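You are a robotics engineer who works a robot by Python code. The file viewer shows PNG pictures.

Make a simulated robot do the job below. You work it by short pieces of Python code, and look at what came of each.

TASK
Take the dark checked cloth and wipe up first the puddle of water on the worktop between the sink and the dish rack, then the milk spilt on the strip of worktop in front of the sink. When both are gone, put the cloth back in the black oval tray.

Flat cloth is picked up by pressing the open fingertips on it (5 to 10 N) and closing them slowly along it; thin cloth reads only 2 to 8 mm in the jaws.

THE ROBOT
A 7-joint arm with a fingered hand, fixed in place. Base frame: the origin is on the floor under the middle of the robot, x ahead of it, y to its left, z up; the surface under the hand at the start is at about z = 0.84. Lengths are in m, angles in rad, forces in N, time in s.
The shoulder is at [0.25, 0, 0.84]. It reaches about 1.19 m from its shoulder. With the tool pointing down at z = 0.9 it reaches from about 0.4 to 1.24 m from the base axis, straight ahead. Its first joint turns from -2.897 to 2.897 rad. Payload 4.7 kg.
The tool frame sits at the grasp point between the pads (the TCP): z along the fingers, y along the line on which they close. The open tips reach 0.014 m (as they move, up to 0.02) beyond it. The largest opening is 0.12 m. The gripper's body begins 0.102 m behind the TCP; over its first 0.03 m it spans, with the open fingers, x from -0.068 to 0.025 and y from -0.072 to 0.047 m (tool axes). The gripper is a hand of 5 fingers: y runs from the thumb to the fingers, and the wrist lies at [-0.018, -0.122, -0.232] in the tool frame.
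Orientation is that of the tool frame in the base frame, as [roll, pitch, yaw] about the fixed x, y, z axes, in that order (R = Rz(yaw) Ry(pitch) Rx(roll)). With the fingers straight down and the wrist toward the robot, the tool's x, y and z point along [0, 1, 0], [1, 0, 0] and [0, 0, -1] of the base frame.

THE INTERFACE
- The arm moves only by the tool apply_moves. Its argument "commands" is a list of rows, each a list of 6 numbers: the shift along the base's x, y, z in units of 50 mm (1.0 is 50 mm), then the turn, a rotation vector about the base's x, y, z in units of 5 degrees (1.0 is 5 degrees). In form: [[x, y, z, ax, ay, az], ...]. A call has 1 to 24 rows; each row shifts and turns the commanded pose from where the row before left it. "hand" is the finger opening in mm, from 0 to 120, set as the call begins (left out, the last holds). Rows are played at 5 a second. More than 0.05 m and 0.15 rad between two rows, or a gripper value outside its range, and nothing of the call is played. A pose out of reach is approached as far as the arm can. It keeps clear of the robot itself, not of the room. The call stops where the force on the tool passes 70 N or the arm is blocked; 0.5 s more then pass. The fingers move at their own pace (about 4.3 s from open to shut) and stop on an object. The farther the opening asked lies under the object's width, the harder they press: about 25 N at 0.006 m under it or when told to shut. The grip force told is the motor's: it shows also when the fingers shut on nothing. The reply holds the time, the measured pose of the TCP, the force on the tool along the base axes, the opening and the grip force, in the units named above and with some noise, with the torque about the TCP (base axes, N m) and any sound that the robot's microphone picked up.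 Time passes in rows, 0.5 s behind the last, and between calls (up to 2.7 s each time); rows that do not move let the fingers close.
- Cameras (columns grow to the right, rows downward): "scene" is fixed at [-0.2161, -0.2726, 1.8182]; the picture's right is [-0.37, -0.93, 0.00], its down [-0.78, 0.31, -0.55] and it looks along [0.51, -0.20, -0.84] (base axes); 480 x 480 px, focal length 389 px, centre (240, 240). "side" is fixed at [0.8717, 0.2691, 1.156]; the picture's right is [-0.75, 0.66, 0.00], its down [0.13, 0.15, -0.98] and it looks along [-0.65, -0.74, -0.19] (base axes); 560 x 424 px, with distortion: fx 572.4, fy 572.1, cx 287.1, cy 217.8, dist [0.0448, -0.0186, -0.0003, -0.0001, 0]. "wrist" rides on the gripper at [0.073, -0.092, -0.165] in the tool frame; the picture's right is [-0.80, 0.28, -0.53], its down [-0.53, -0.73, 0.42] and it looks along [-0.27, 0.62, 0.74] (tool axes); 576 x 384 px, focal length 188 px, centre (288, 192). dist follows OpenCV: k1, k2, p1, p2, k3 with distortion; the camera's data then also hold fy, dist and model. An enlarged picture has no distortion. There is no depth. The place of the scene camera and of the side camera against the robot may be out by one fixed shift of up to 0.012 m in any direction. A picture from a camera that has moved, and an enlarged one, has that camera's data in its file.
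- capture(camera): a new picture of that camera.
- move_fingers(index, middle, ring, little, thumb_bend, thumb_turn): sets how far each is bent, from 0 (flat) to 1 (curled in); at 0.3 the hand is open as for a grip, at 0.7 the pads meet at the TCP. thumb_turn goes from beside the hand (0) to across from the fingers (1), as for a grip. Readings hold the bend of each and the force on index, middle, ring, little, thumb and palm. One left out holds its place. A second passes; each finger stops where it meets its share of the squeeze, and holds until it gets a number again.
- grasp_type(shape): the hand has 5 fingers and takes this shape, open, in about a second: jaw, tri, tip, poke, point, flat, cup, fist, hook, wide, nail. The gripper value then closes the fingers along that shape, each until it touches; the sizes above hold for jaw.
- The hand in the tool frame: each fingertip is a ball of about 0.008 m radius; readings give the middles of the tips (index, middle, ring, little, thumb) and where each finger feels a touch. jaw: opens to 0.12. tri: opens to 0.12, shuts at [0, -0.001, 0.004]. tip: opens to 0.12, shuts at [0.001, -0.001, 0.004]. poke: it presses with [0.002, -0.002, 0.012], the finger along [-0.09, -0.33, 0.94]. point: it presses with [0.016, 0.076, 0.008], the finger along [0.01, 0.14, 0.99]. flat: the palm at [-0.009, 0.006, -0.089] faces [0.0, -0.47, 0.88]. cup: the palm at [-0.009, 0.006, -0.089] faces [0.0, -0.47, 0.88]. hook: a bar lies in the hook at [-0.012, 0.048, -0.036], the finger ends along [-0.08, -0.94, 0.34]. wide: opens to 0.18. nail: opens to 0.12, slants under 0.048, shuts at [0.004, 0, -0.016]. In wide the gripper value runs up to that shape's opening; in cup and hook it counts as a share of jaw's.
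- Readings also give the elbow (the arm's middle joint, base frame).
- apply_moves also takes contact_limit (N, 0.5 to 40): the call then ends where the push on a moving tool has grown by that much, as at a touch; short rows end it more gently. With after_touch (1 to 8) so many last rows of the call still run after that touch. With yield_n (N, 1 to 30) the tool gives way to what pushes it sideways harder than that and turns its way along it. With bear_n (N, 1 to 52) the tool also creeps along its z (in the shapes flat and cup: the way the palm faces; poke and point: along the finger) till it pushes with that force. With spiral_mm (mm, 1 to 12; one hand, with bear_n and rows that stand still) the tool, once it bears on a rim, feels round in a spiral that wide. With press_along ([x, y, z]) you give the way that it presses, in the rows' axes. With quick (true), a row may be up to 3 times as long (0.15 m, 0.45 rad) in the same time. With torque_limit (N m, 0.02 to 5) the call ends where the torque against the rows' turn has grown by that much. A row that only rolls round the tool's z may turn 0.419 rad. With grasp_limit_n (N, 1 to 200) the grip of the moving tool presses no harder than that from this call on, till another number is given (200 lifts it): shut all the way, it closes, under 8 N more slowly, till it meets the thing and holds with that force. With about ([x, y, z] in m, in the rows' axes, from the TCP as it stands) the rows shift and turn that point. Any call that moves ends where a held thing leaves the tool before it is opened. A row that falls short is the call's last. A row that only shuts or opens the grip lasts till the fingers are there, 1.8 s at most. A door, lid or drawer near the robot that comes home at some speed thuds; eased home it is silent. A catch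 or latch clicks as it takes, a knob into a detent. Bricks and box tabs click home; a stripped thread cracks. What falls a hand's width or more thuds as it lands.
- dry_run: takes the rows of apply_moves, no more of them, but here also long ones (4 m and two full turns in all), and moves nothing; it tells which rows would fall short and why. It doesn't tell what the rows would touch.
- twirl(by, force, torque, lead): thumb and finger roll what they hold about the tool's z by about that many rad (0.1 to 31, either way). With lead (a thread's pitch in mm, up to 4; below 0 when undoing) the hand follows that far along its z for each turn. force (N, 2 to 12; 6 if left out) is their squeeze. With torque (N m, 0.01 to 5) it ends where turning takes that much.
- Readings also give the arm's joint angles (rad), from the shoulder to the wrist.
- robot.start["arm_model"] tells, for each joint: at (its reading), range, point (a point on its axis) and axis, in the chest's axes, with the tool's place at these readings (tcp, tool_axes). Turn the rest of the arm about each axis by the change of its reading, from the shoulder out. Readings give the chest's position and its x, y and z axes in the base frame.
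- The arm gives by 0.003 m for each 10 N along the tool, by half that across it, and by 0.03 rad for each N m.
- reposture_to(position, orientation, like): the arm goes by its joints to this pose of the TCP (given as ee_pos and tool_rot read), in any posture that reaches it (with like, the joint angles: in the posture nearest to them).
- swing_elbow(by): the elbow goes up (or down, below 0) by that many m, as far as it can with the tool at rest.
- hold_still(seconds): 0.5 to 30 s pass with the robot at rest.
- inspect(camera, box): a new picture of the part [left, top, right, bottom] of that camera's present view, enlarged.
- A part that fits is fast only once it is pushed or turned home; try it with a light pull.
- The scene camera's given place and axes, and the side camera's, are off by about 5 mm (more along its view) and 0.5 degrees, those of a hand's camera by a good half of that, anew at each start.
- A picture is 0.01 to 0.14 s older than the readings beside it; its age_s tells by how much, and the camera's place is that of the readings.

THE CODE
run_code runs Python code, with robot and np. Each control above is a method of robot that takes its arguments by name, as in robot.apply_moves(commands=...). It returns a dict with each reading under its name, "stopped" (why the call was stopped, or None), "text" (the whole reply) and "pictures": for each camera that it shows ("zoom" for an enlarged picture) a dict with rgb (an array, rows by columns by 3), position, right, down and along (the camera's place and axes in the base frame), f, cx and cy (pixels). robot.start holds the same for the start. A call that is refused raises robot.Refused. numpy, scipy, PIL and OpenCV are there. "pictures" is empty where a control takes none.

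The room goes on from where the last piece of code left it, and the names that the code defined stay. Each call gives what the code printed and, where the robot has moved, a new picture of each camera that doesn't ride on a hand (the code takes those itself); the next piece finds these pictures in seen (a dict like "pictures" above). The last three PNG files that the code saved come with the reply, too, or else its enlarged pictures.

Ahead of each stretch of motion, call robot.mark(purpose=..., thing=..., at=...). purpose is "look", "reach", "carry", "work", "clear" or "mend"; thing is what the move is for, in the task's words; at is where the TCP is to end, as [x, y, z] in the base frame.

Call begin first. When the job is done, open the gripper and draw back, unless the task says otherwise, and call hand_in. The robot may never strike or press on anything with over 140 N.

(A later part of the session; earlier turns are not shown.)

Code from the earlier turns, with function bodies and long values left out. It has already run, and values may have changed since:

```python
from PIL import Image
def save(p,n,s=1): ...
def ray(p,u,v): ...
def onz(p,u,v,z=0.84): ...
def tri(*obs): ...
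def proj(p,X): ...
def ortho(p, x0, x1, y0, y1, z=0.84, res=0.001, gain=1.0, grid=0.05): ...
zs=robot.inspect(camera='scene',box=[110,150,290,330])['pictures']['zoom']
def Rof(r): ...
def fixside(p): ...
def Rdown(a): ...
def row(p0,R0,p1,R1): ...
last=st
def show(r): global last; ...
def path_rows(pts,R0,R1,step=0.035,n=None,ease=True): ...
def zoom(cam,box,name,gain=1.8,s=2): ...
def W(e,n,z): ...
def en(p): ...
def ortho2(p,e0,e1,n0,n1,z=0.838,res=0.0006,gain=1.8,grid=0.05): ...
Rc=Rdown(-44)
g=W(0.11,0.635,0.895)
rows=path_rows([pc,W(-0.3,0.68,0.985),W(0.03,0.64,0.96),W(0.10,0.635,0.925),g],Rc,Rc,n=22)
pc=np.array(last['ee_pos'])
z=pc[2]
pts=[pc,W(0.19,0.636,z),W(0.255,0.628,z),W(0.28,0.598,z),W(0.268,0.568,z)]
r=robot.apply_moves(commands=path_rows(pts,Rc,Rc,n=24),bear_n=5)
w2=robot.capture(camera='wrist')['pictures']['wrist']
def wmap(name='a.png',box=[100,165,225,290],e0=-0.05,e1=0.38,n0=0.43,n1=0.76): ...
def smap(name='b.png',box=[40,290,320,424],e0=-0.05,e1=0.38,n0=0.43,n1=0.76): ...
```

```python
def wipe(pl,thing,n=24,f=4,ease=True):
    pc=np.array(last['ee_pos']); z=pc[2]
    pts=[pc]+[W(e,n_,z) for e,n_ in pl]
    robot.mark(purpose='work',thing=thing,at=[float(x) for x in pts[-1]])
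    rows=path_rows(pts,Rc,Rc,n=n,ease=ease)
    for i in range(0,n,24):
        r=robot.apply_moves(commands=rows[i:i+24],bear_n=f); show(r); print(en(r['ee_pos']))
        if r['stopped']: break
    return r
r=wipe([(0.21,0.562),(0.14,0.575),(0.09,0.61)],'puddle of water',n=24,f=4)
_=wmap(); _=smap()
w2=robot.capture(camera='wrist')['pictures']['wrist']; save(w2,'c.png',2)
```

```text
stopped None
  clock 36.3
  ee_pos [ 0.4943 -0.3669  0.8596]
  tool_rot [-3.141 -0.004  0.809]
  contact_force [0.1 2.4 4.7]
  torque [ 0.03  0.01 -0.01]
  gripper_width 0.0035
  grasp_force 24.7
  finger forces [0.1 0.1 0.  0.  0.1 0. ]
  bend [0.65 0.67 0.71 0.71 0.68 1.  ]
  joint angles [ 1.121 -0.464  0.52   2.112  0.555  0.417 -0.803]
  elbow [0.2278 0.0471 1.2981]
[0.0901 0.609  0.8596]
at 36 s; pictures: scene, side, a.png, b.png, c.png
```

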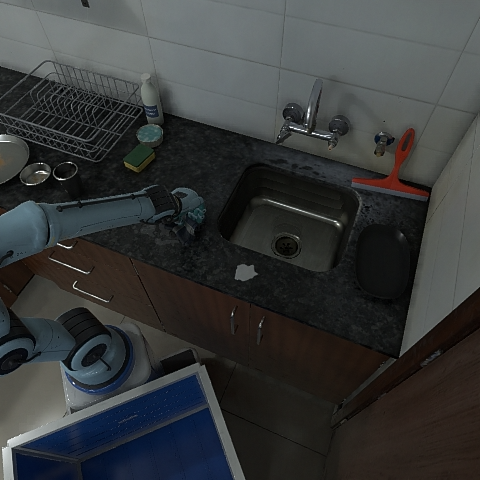

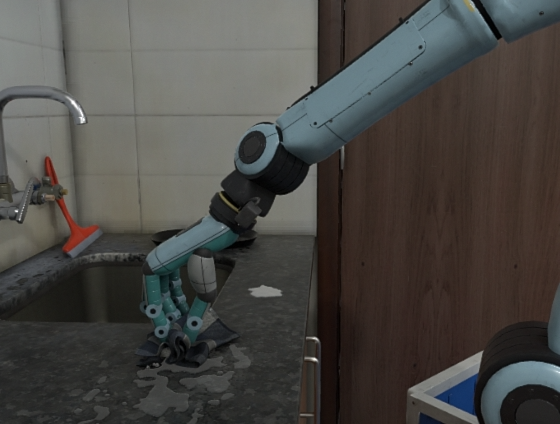

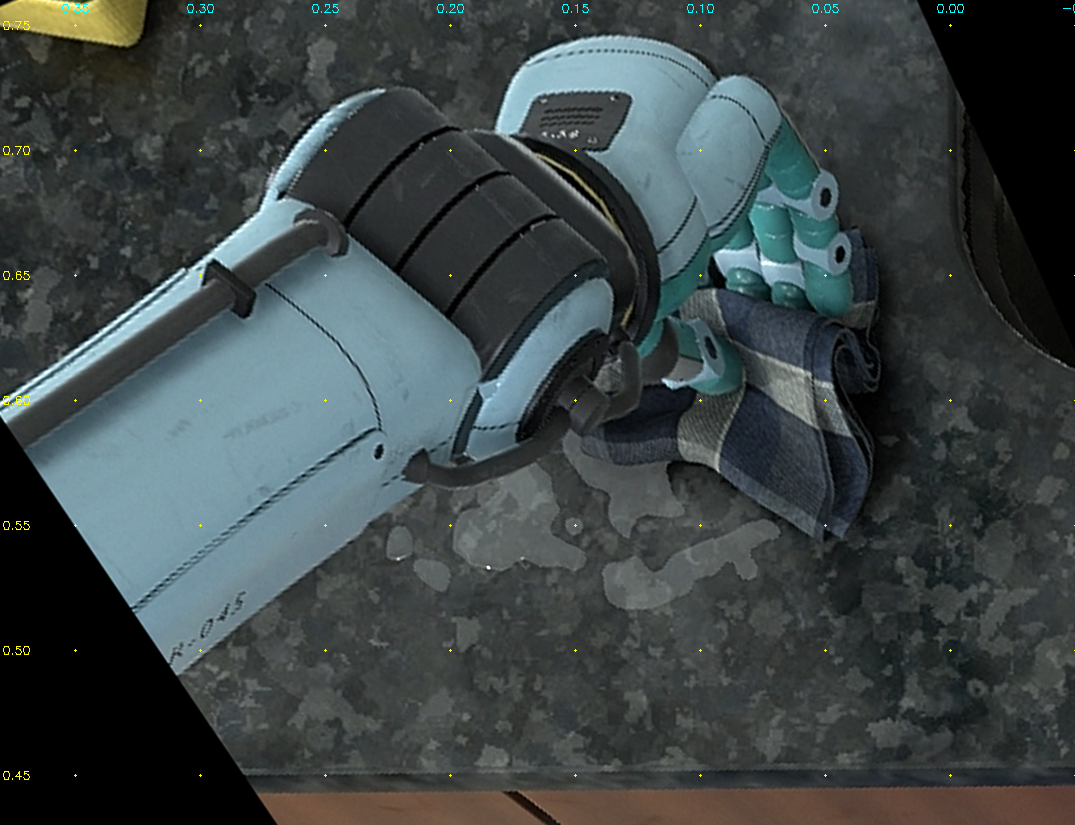

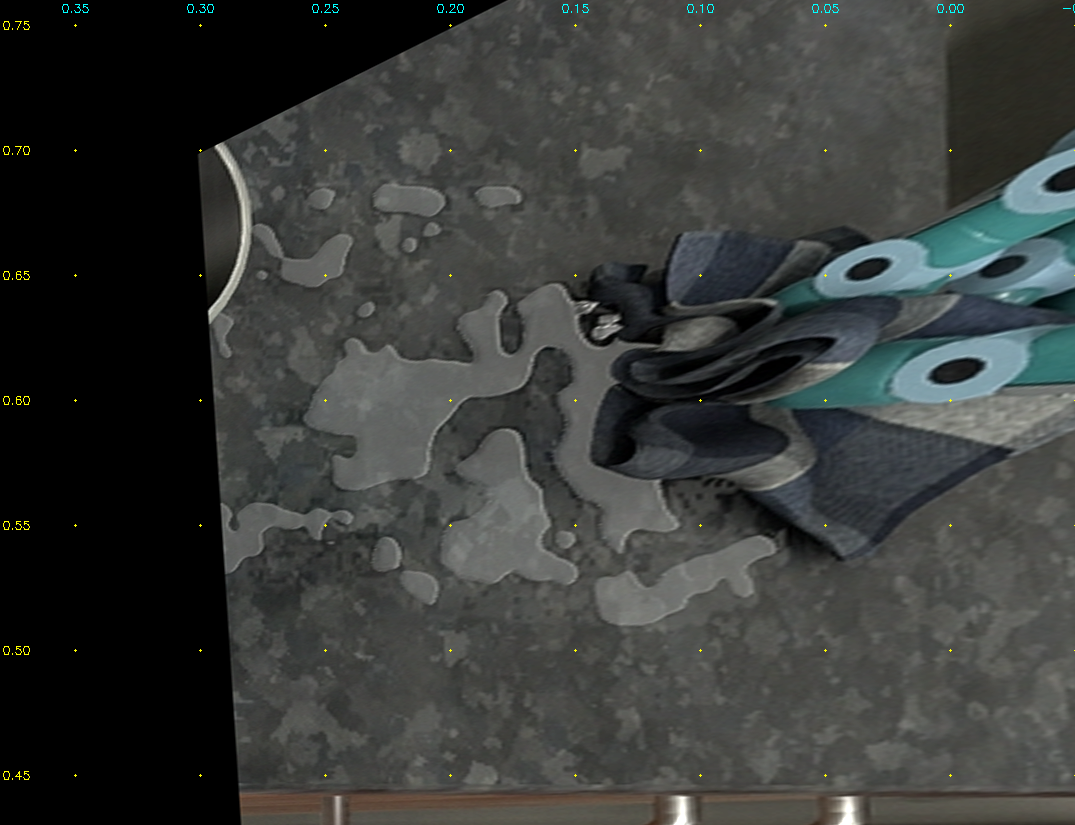

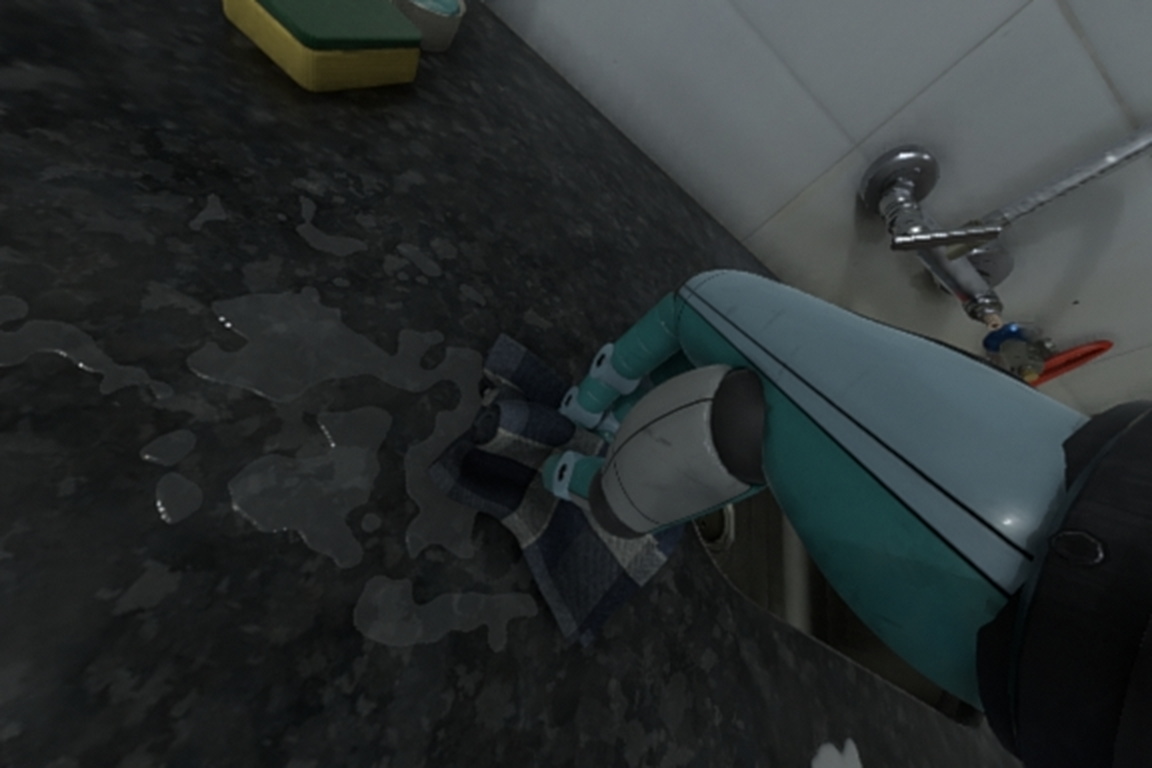

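```python
def hmap(name='c.png',e0=-0.0,e1=0.45,n0=0.43,n1=0.76,box=[0,0,384,384]):
    z=robot.inspect(camera='wrist',box=box)['pictures']['zoom']
    Image.fromarray(ortho2(z,e0,e1,n0,n1,z=0.84,res=0.0004,gain=2.2)).save(name); return z
_=hmap()
```

```text
at 36 s; pictures: c.png
```

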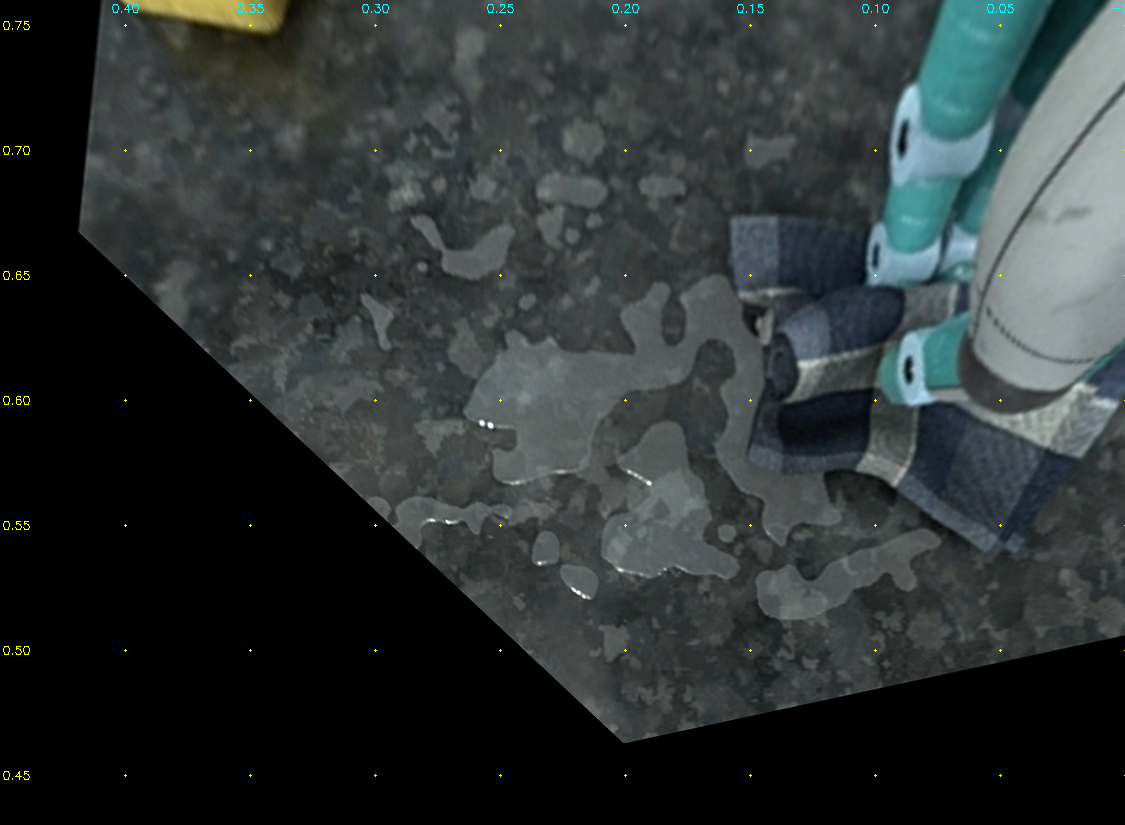

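```python
r=wipe([(0.125,0.652),(0.2,0.668),(0.268,0.655),(0.295,0.60),(0.278,0.55),(0.2,0.54),(0.12,0.532),(0.09,0.55)],'puddle of water',n=72,f=4)
_=wmap(); _=smap(); _=hmap()
```

```text
stopped None
  clock 41.8
  ee_pos [ 0.6384 -0.305   0.8571]
  tool_rot [3.137 0.001 0.808]
  contact_force [-1.8 -2.8  4.2]
  torque [-0.07  0.03  0.  ]
  gripper_width 0.0031
  grasp_force 24.7
  finger forces [0.1 0.  0.1 0.  0.  0. ]
  bend [0.65 0.67 0.71 0.71 0.68 1.  ]
  joint angles [ 0.682 -0.309  0.419  2.089 -0.169  0.298  0.227]
  elbow [0.2439 0.005  1.3095]
[0.2357 0.6671 0.8571]
stopped None
  clock 47.1
  ee_pos [ 0.5624 -0.2032  0.8592]
  tool_rot [ 3.136 -0.006  0.808]
  contact_force [1.5 1.5 4.5]
  torque [ 0.02 -0.05  0.04]
  gripper_width 0.0031
  grasp_force 25.7
  finger forces [0.1 0.  0.1 0.  0.  0. ]
  bend [0.65 0.67 0.71 0.71 0.68 1.  ]
  joint angles [ 0.559 -0.604  0.429  2.316 -0.328  0.377  0.473]
  elbow [0.1328 0.074  1.2887]
[0.254  0.5414 0.8592]
stopped None
  clock 52.5
  ee_pos [ 0.4532 -0.3245  0.8589]
  tool_rot [-3.141 -0.005  0.808]
  contact_force [1.  1.3 3.8]
  torque [ 0.07  0.01 -0.04]
  gripper_width 0.0034
  grasp_force 24.9
  finger forces [0.  0.1 0.  0.  0.1 0. ]
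  bend [0.65 0.67 0.71 0.71 0.68 1.  ]
  joint angles [ 1.19  -0.599  0.52   2.217  0.588  0.475 -0.881]
  elbow [0.2057 0.1063 1.2845]
[0.091  0.5499 0.8589]
at 53 s; pictures: scene, side, a.png, b.png, c.png
```

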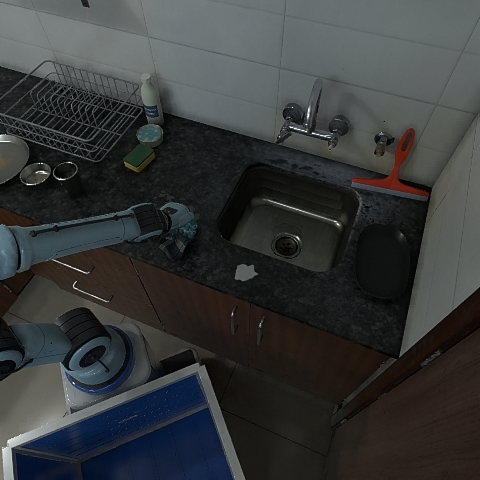

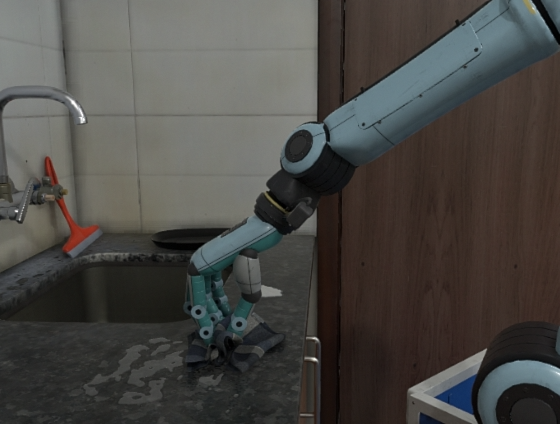

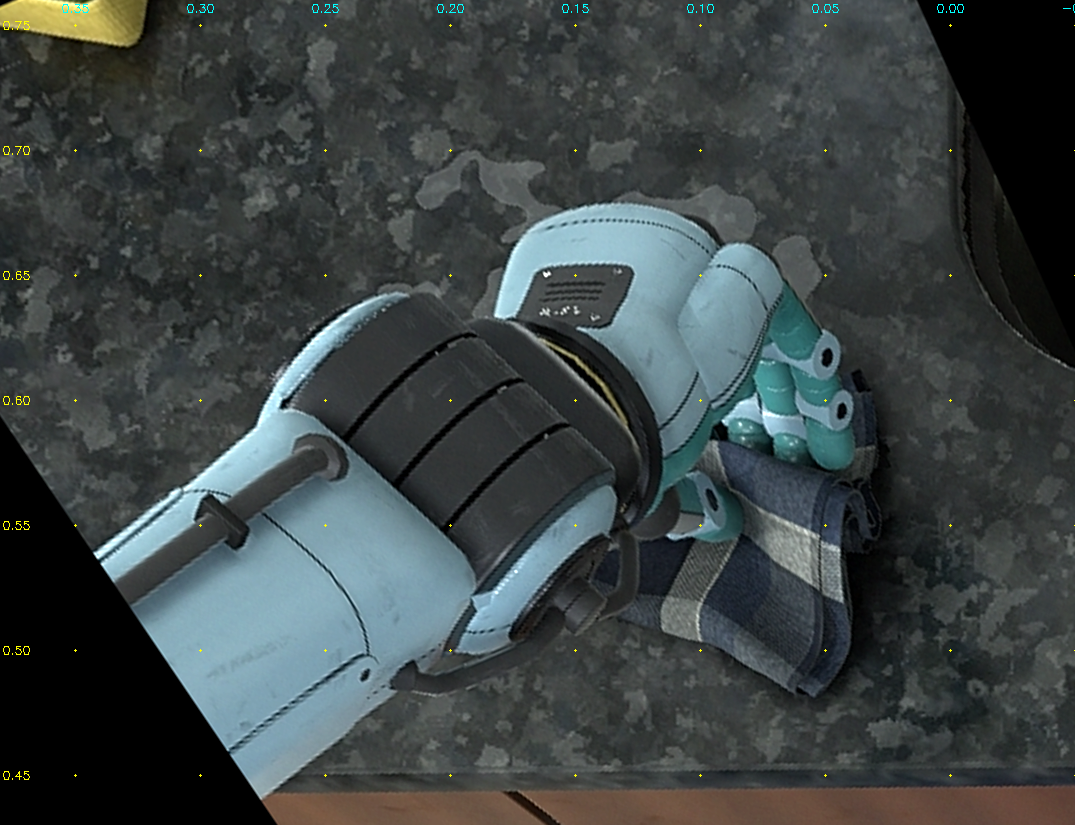

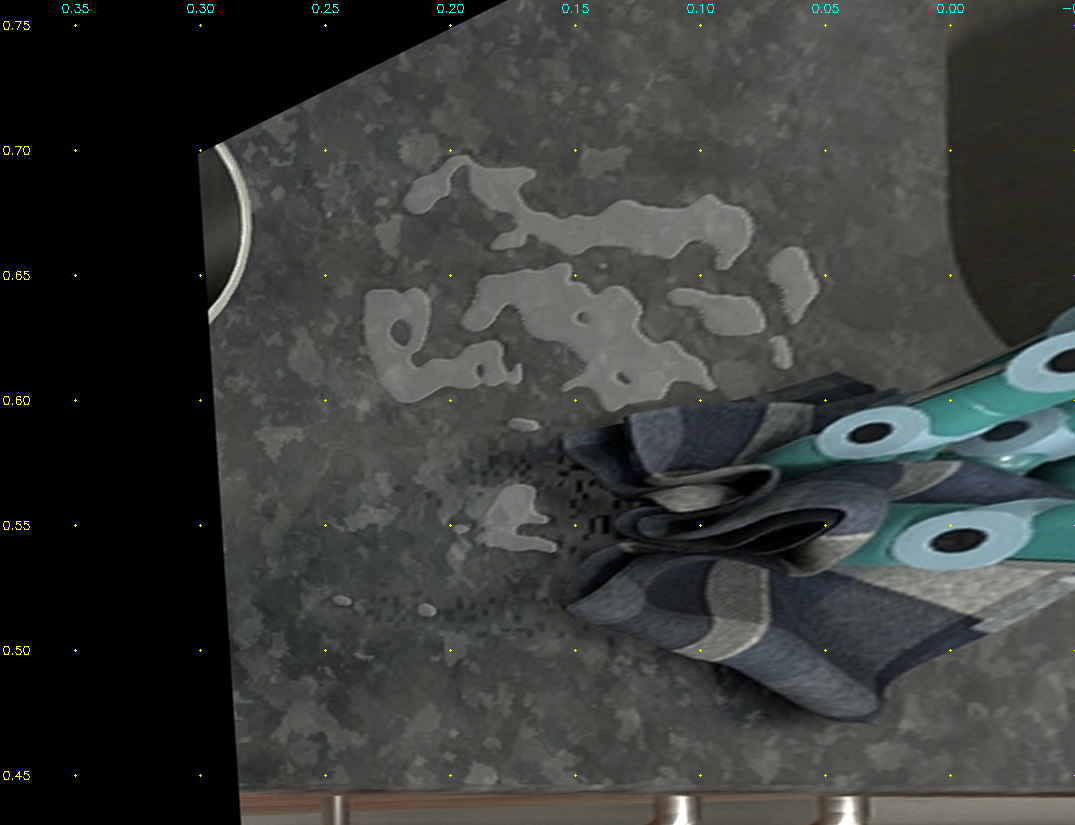

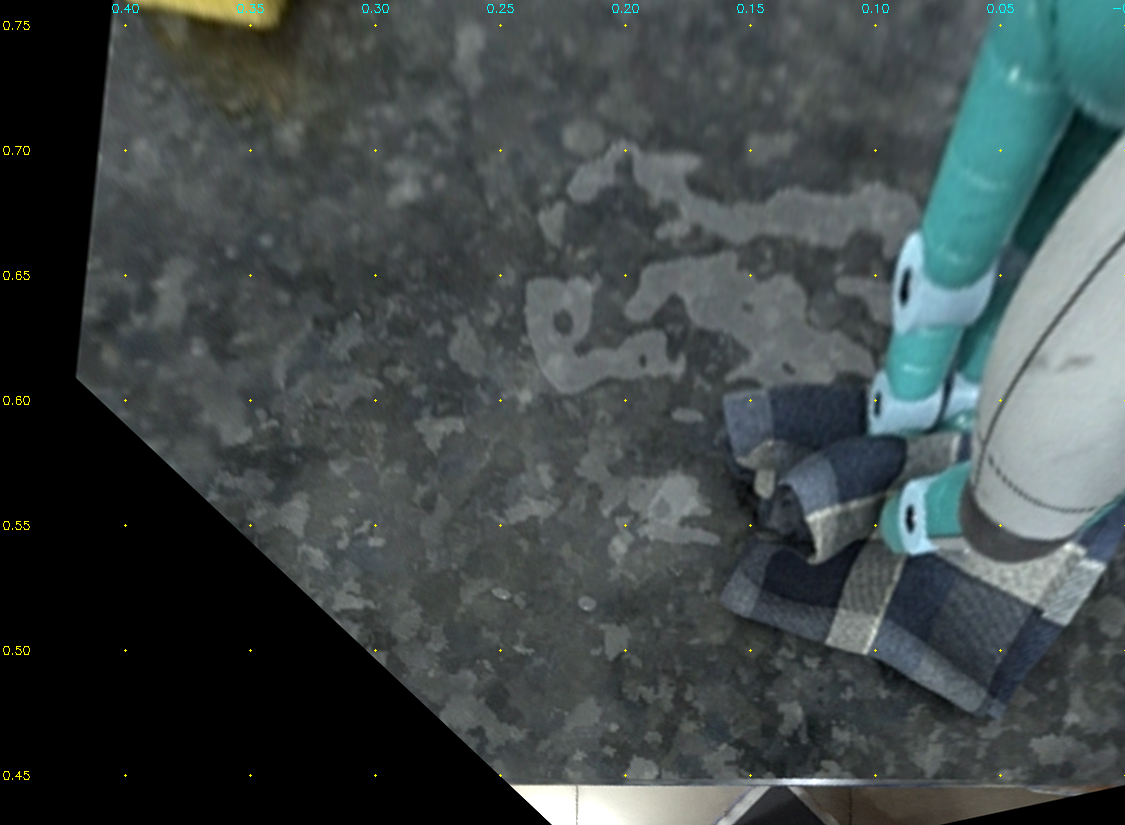

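```python
def show(r):
    global last; last=r
    print('stopped',r['stopped'],'| t',r['clock'],'| F',np.array(r['contact_force']),'| w',r['gripper_width'],r['grasp_force'],'| p',np.array(r['ee_pos']))
    for l in r['text'].split('\n'):
        if 'sound' in l or 'heard' in l: print(l)
r=wipe([(0.085,0.61),(0.105,0.655),(0.17,0.662),(0.222,0.648),(0.238,0.595),(0.22,0.548),(0.16,0.548),(0.105,0.56)],'puddle of water',n=96,f=4)
_=wmap(); _=smap(); _=hmap()
```

```text
stopped None | t 57.9 | F [-1.6  0.9  3.6] | w 0.0034 24.7 | p [ 0.5368 -0.3908  0.8597]
[0.1032 0.6559 0.8597]
stopped None | t 63.3 | F [-0.5 -3.   4.9] | w 0.0034 25.0 | p [ 0.6144 -0.3075  0.8581]
[0.217  0.6519 0.8581]
stopped None | t 69.0 | F [ 2.2 -0.3  4.4] | w 0.0034 24.5 | p [ 0.5387 -0.2337  0.8589]
[0.2157 0.5462 0.8589]
stopped None | t 74.2 | F [0.4 3.  2.5] | w 0.0032 24.5 | p [ 0.4696 -0.3219  0.8587]
[0.1044 0.5597 0.8587]
at 74 s; pictures: scene, side, a.png, b.png, c.png
```

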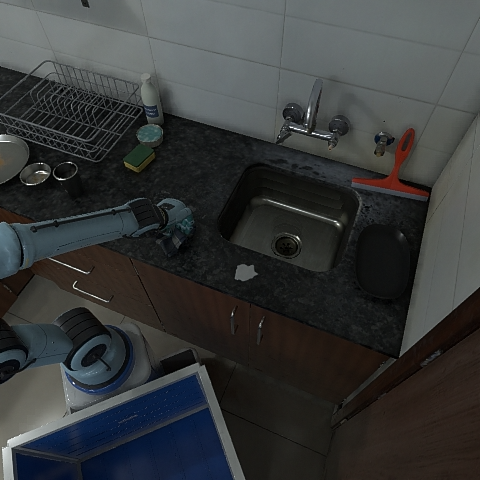

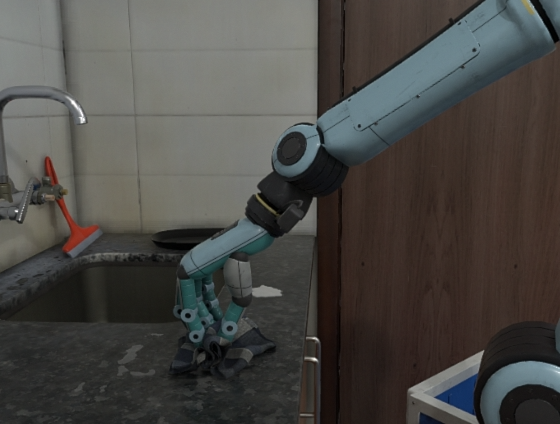

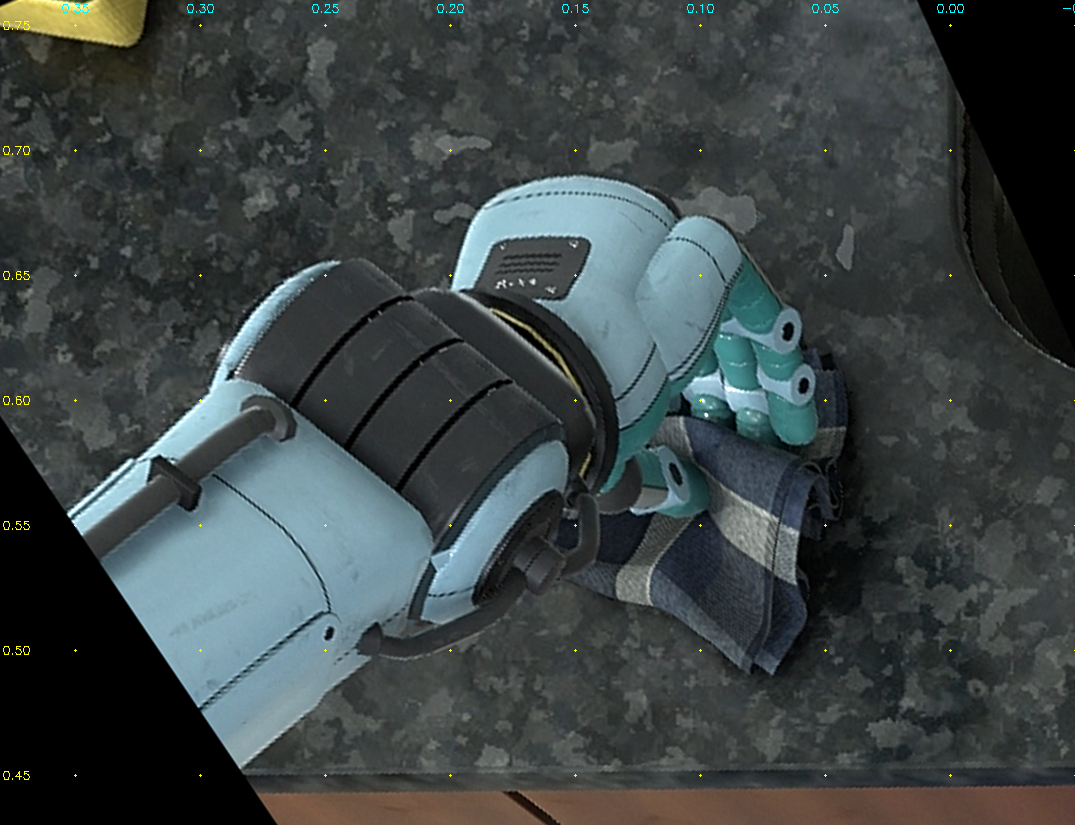

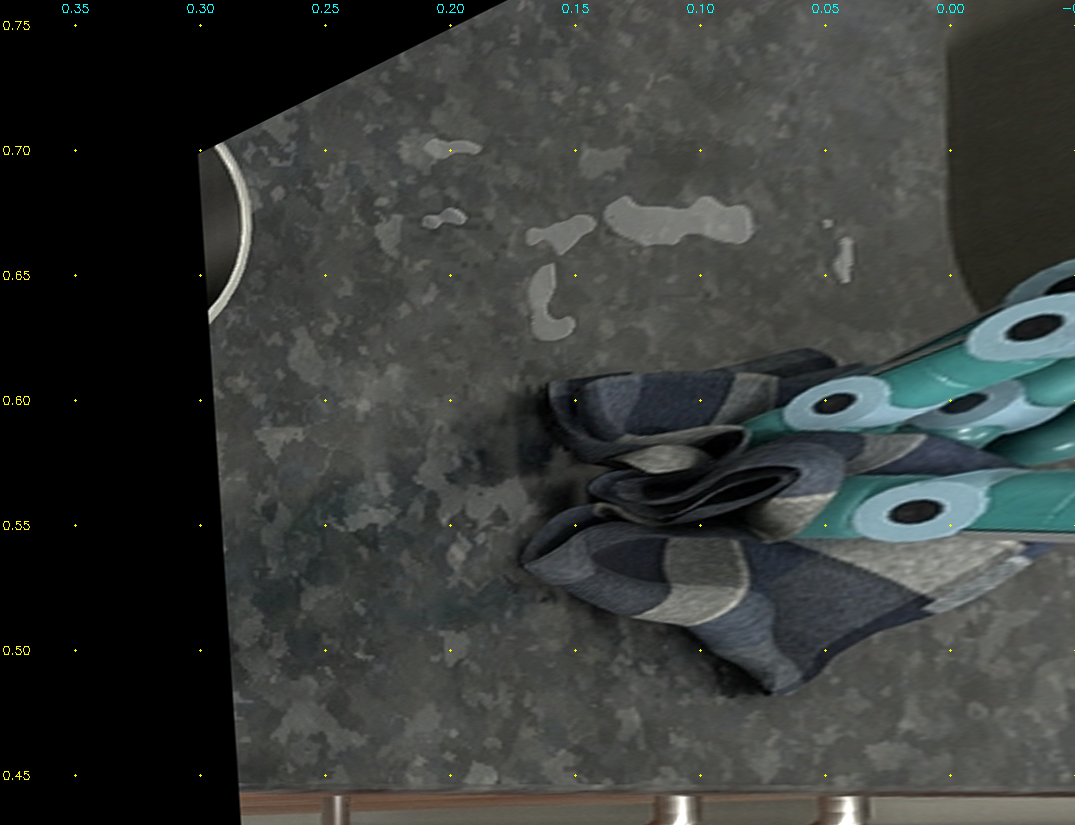

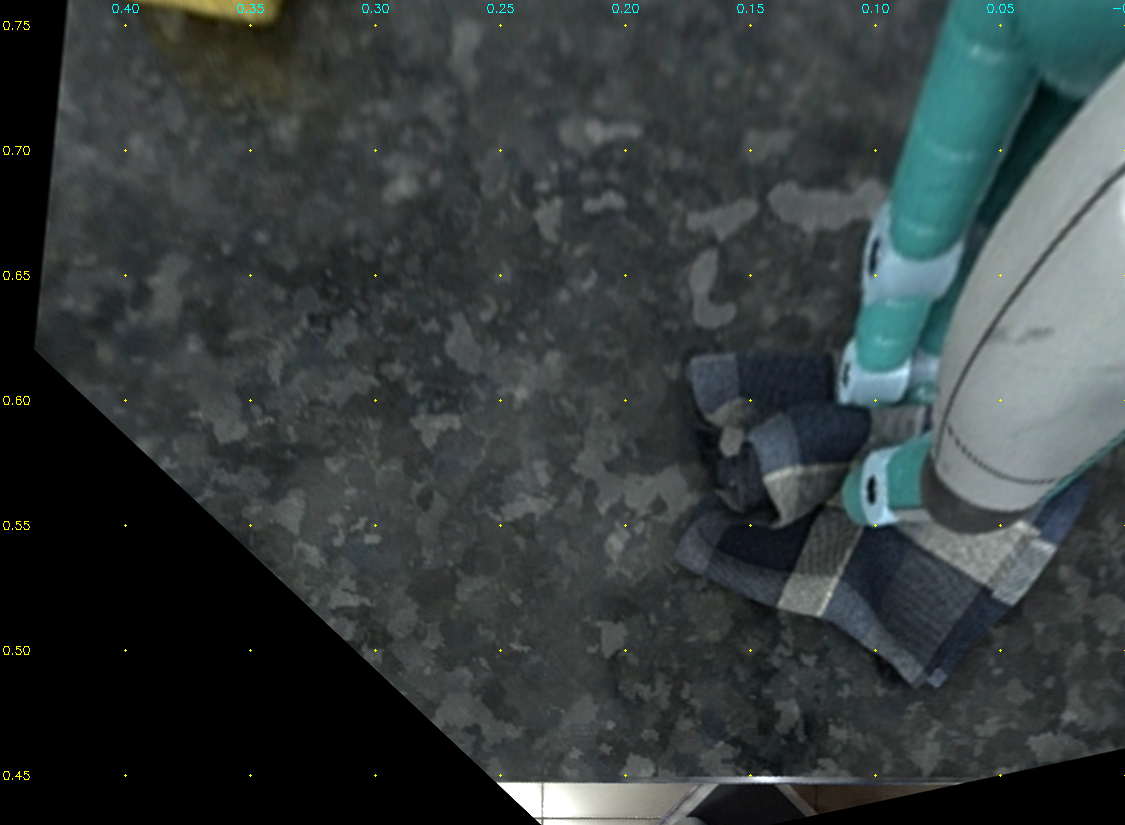

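```python
r=wipe([(0.15,0.605),(0.19,0.655),(0.205,0.693),(0.16,0.70),(0.10,0.692),(0.062,0.665),(0.062,0.60)],'puddle of water',n=72,f=4)
_=wmap(); _=smap(); _=hmap()
```

```text
stopped None | t 79.5 | F [-1.6  0.1  3.6] | w 0.003 25.0 | p [ 0.5983 -0.33    0.8588]
[0.1897 0.6564 0.8588]
stopped None | t 84.8 | F [1.6 2.  3.5] | w 0.0029 25.0 | p [ 0.5734 -0.4123  0.8591]
[0.1139 0.697  0.8591]
stopped None | t 90.2 | F [ 1.5 -1.4  3.6] | w 0.0029 24.9 | p [ 0.4693 -0.383   0.8595]
[0.061  0.6027 0.8595]
at 90 s; pictures: scene, side, a.png, b.png, c.png
```

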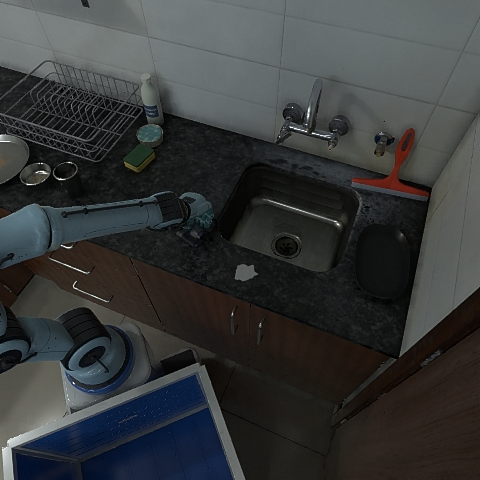

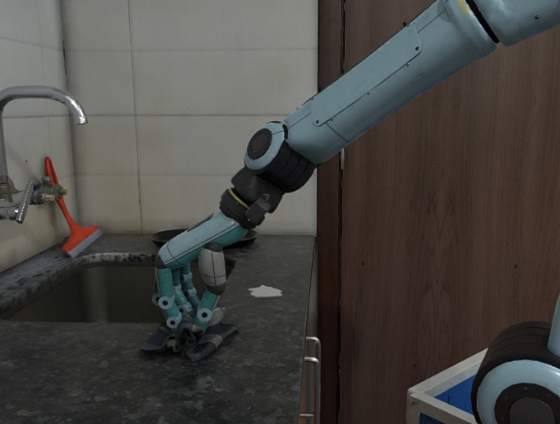

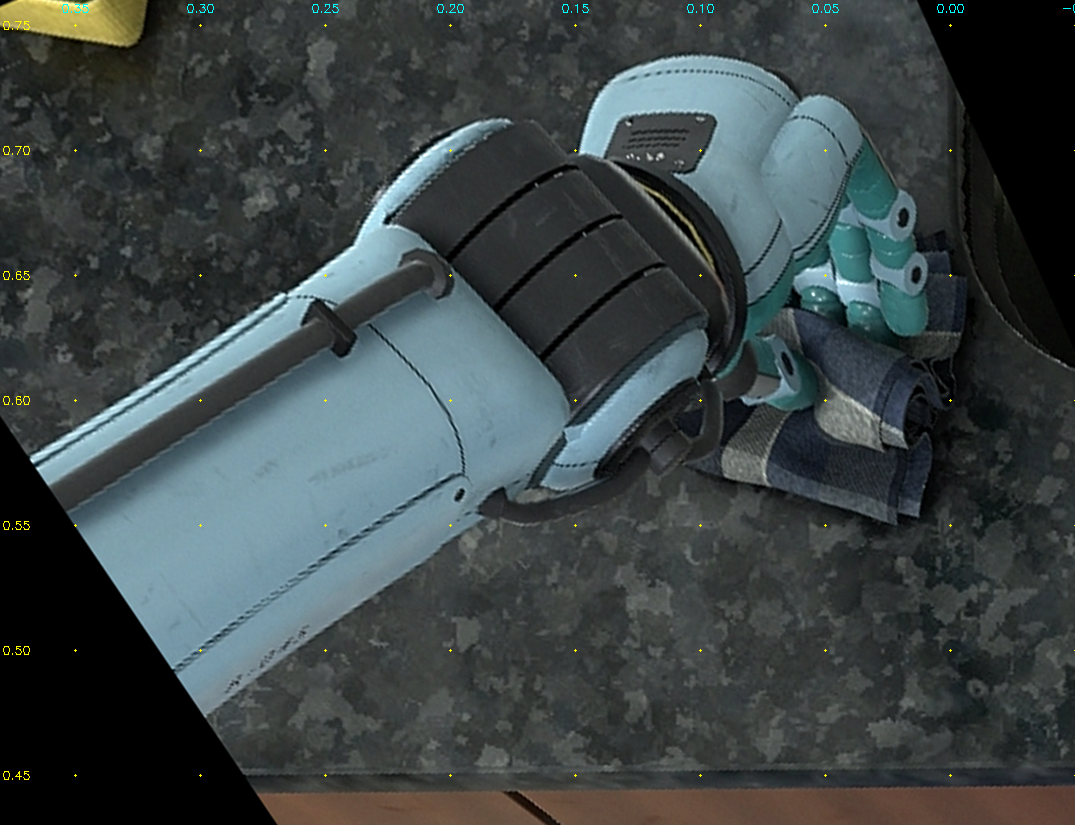

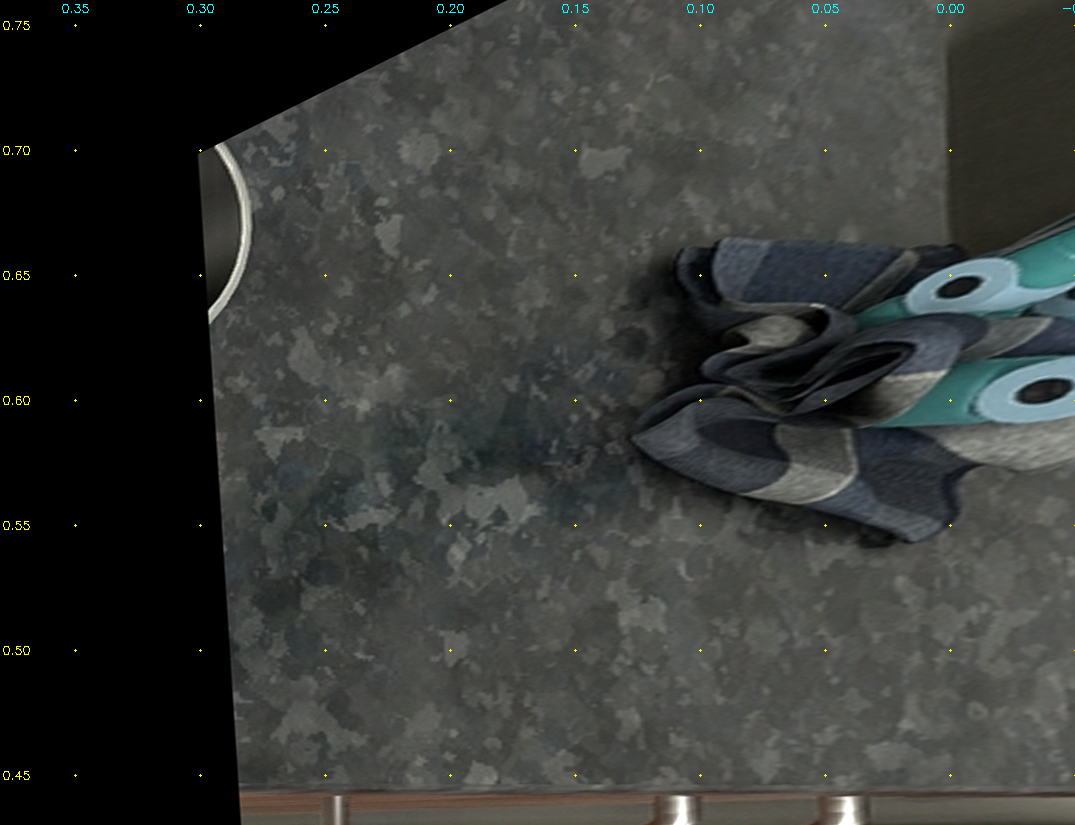

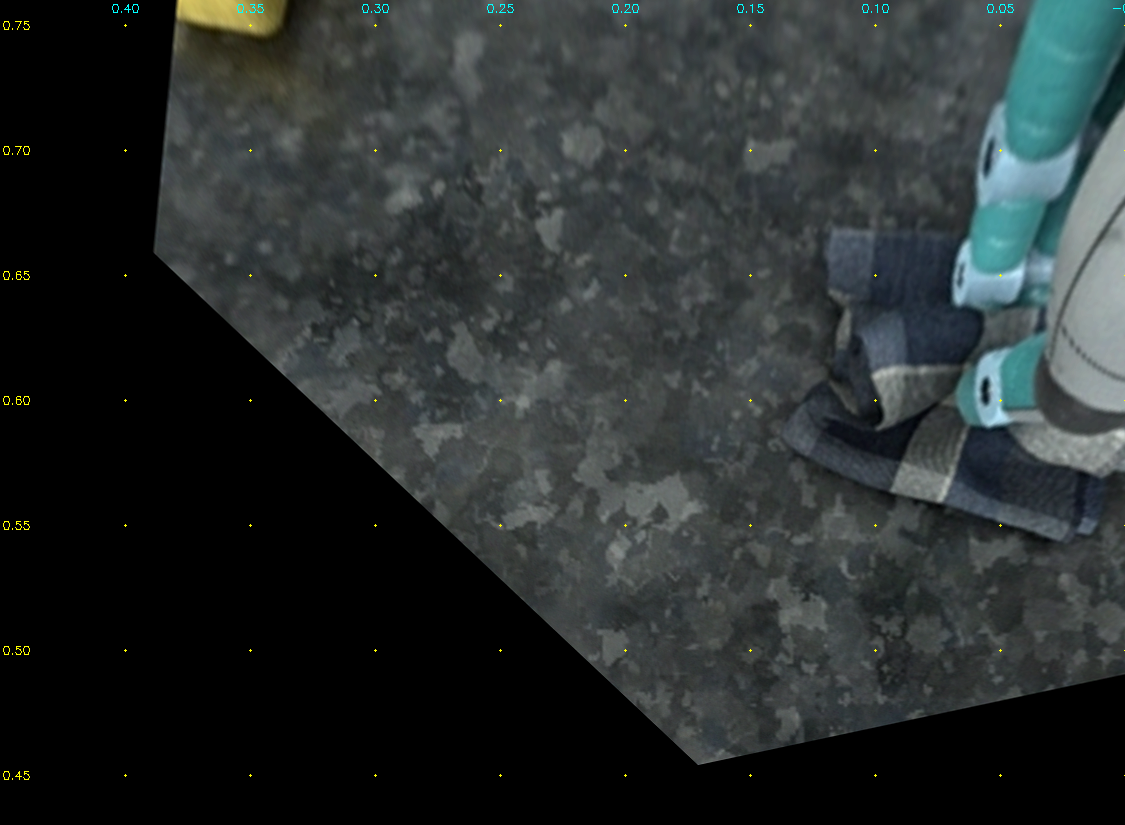

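```python
pc=np.array(last['ee_pos'])
g=W(-0.14,0.53,0.925)
robot.mark(purpose='carry',thing='dark checked cloth',at=[float(x) for x in W(-0.145,0.53,0.862)])
rows=path_rows([pc,W(0.05,0.598,0.895),W(-0.03,0.565,0.935),g],Rc,Rc,n=13)
r=robot.apply_moves(commands=rows); show(r); print(en(r['ee_pos']))
z=robot.inspect(camera='scene',box=[110,150,290,330])['pictures']['zoom']
Image.fromarray(np.vstack([ortho2(z,-0.1,0.4,0.44,0.76,res=0.0005),ortho2(zs,-0.1,0.4,0.44,0.76,res=0.0005)])).save('a.png')
_=smap(); _=zoom('side',[60,200,360,424],'c.png',gain=1.5)
```

```text
stopped None | t 93.3 | F [-0.7 -1.2 -0.2] | w 0.0025 25.0 | p [ 0.2745 -0.4716  0.9241]
[-0.1394  0.5276  0.9241]
at 94 s; pictures: scene, side, a.png, b.png, c.png
```

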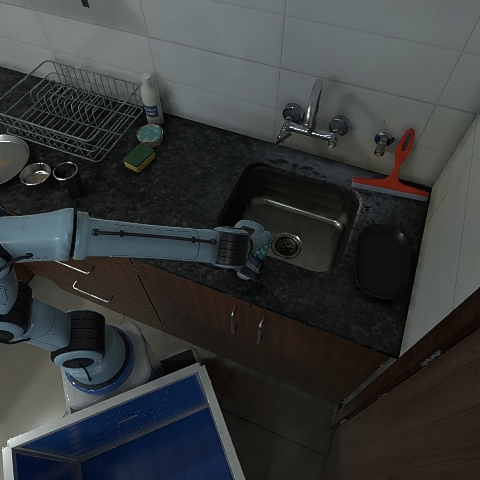

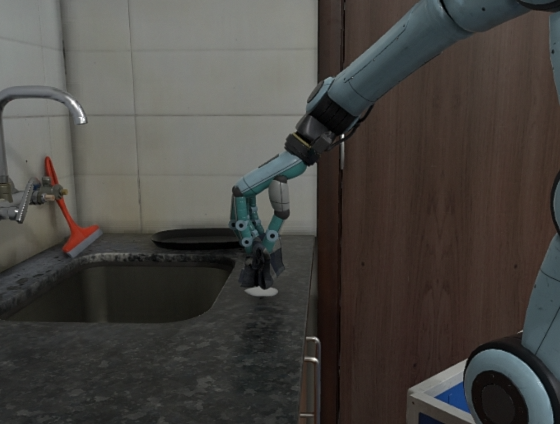

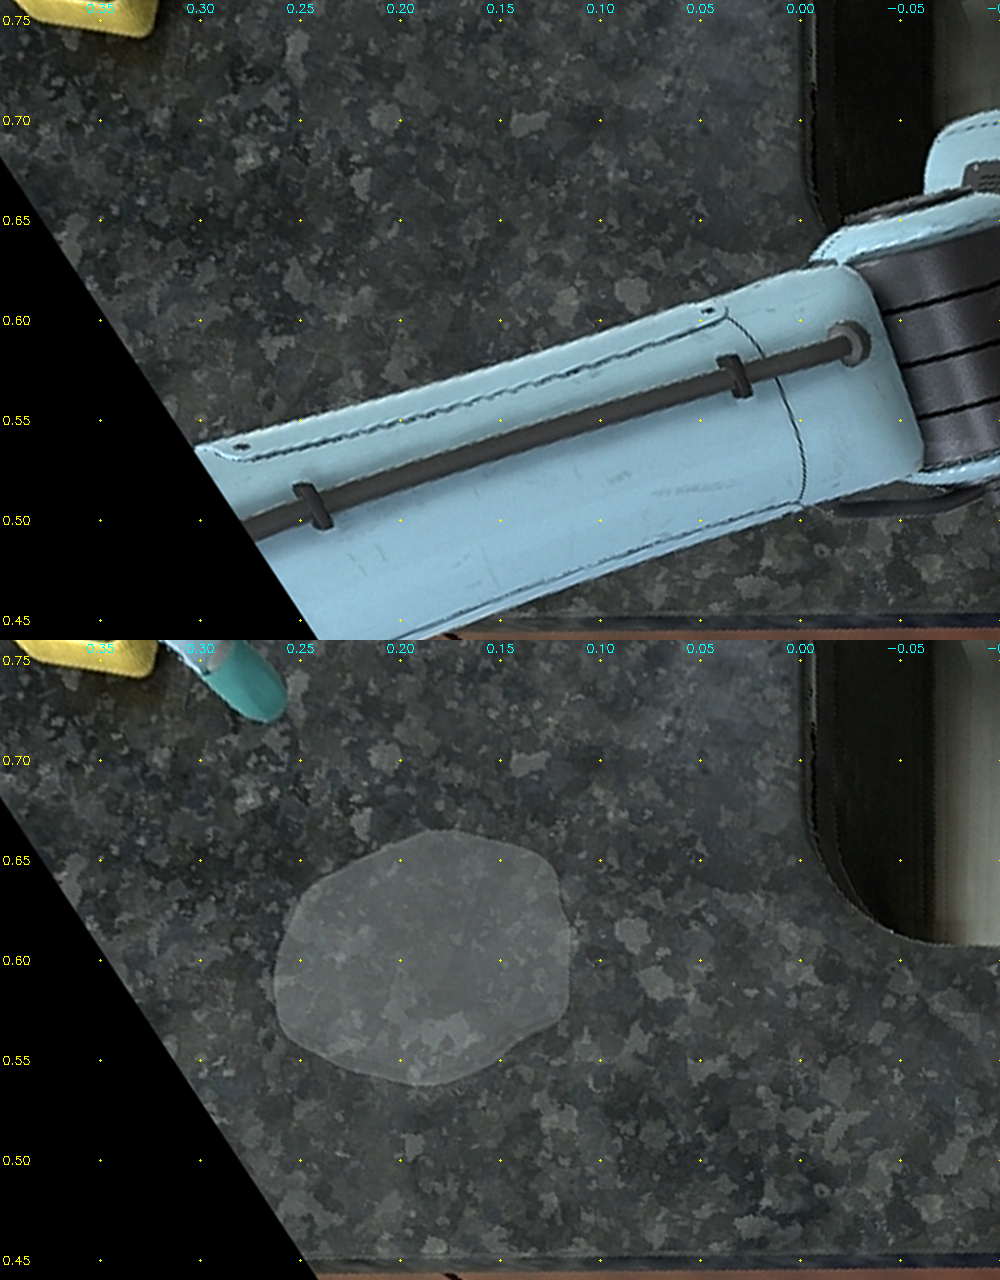

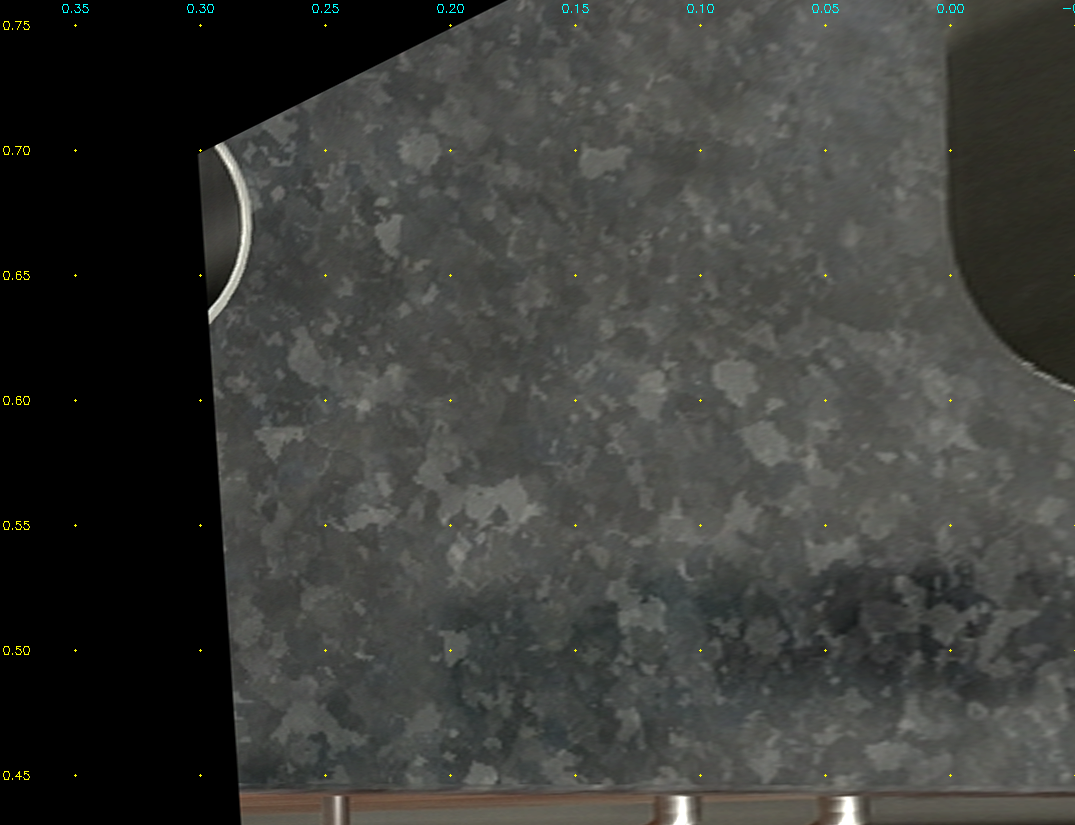

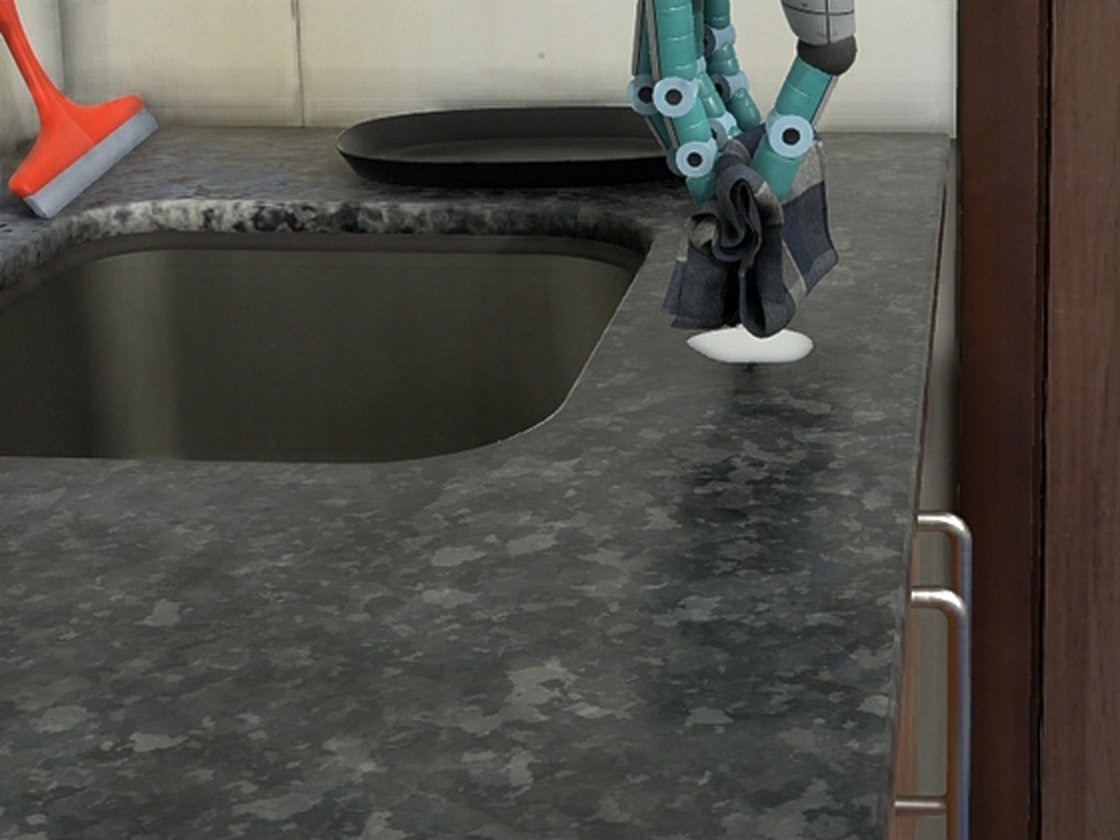

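```python
pc=np.array(last['ee_pos'])
robot.mark(purpose='work',thing='spilt milk',at=[float(x) for x in W(-0.14,0.53,0.862)])
rows=path_rows([pc,W(-0.14,0.53,0.874)],Rc,Rc,n=10,ease=False)+[[0,0,-0.06,0,0,0]]*7
r=robot.apply_moves(commands=rows,contact_limit=3.5); show(r); print(en(r['ee_pos']))
_=zoom('side',[190,215,330,320],'a.png',gain=1.6)
w2=robot.capture(camera='wrist')['pictures']['wrist']; save(w2,'b.png',2)
```

```text
stopped stopped in row 15: the force on the tool changed by as much as was asked; the commanded pose now lies on the row's line, as far along as the tool got | t 97.2 | F [-0.5 -0.9  1.6] | w 0.0027 24.5 | p [ 0.2754 -0.475   0.8648]
[-0.1411  0.5306  0.8648]
at 97 s; pictures: scene, side, a.png, b.png
```

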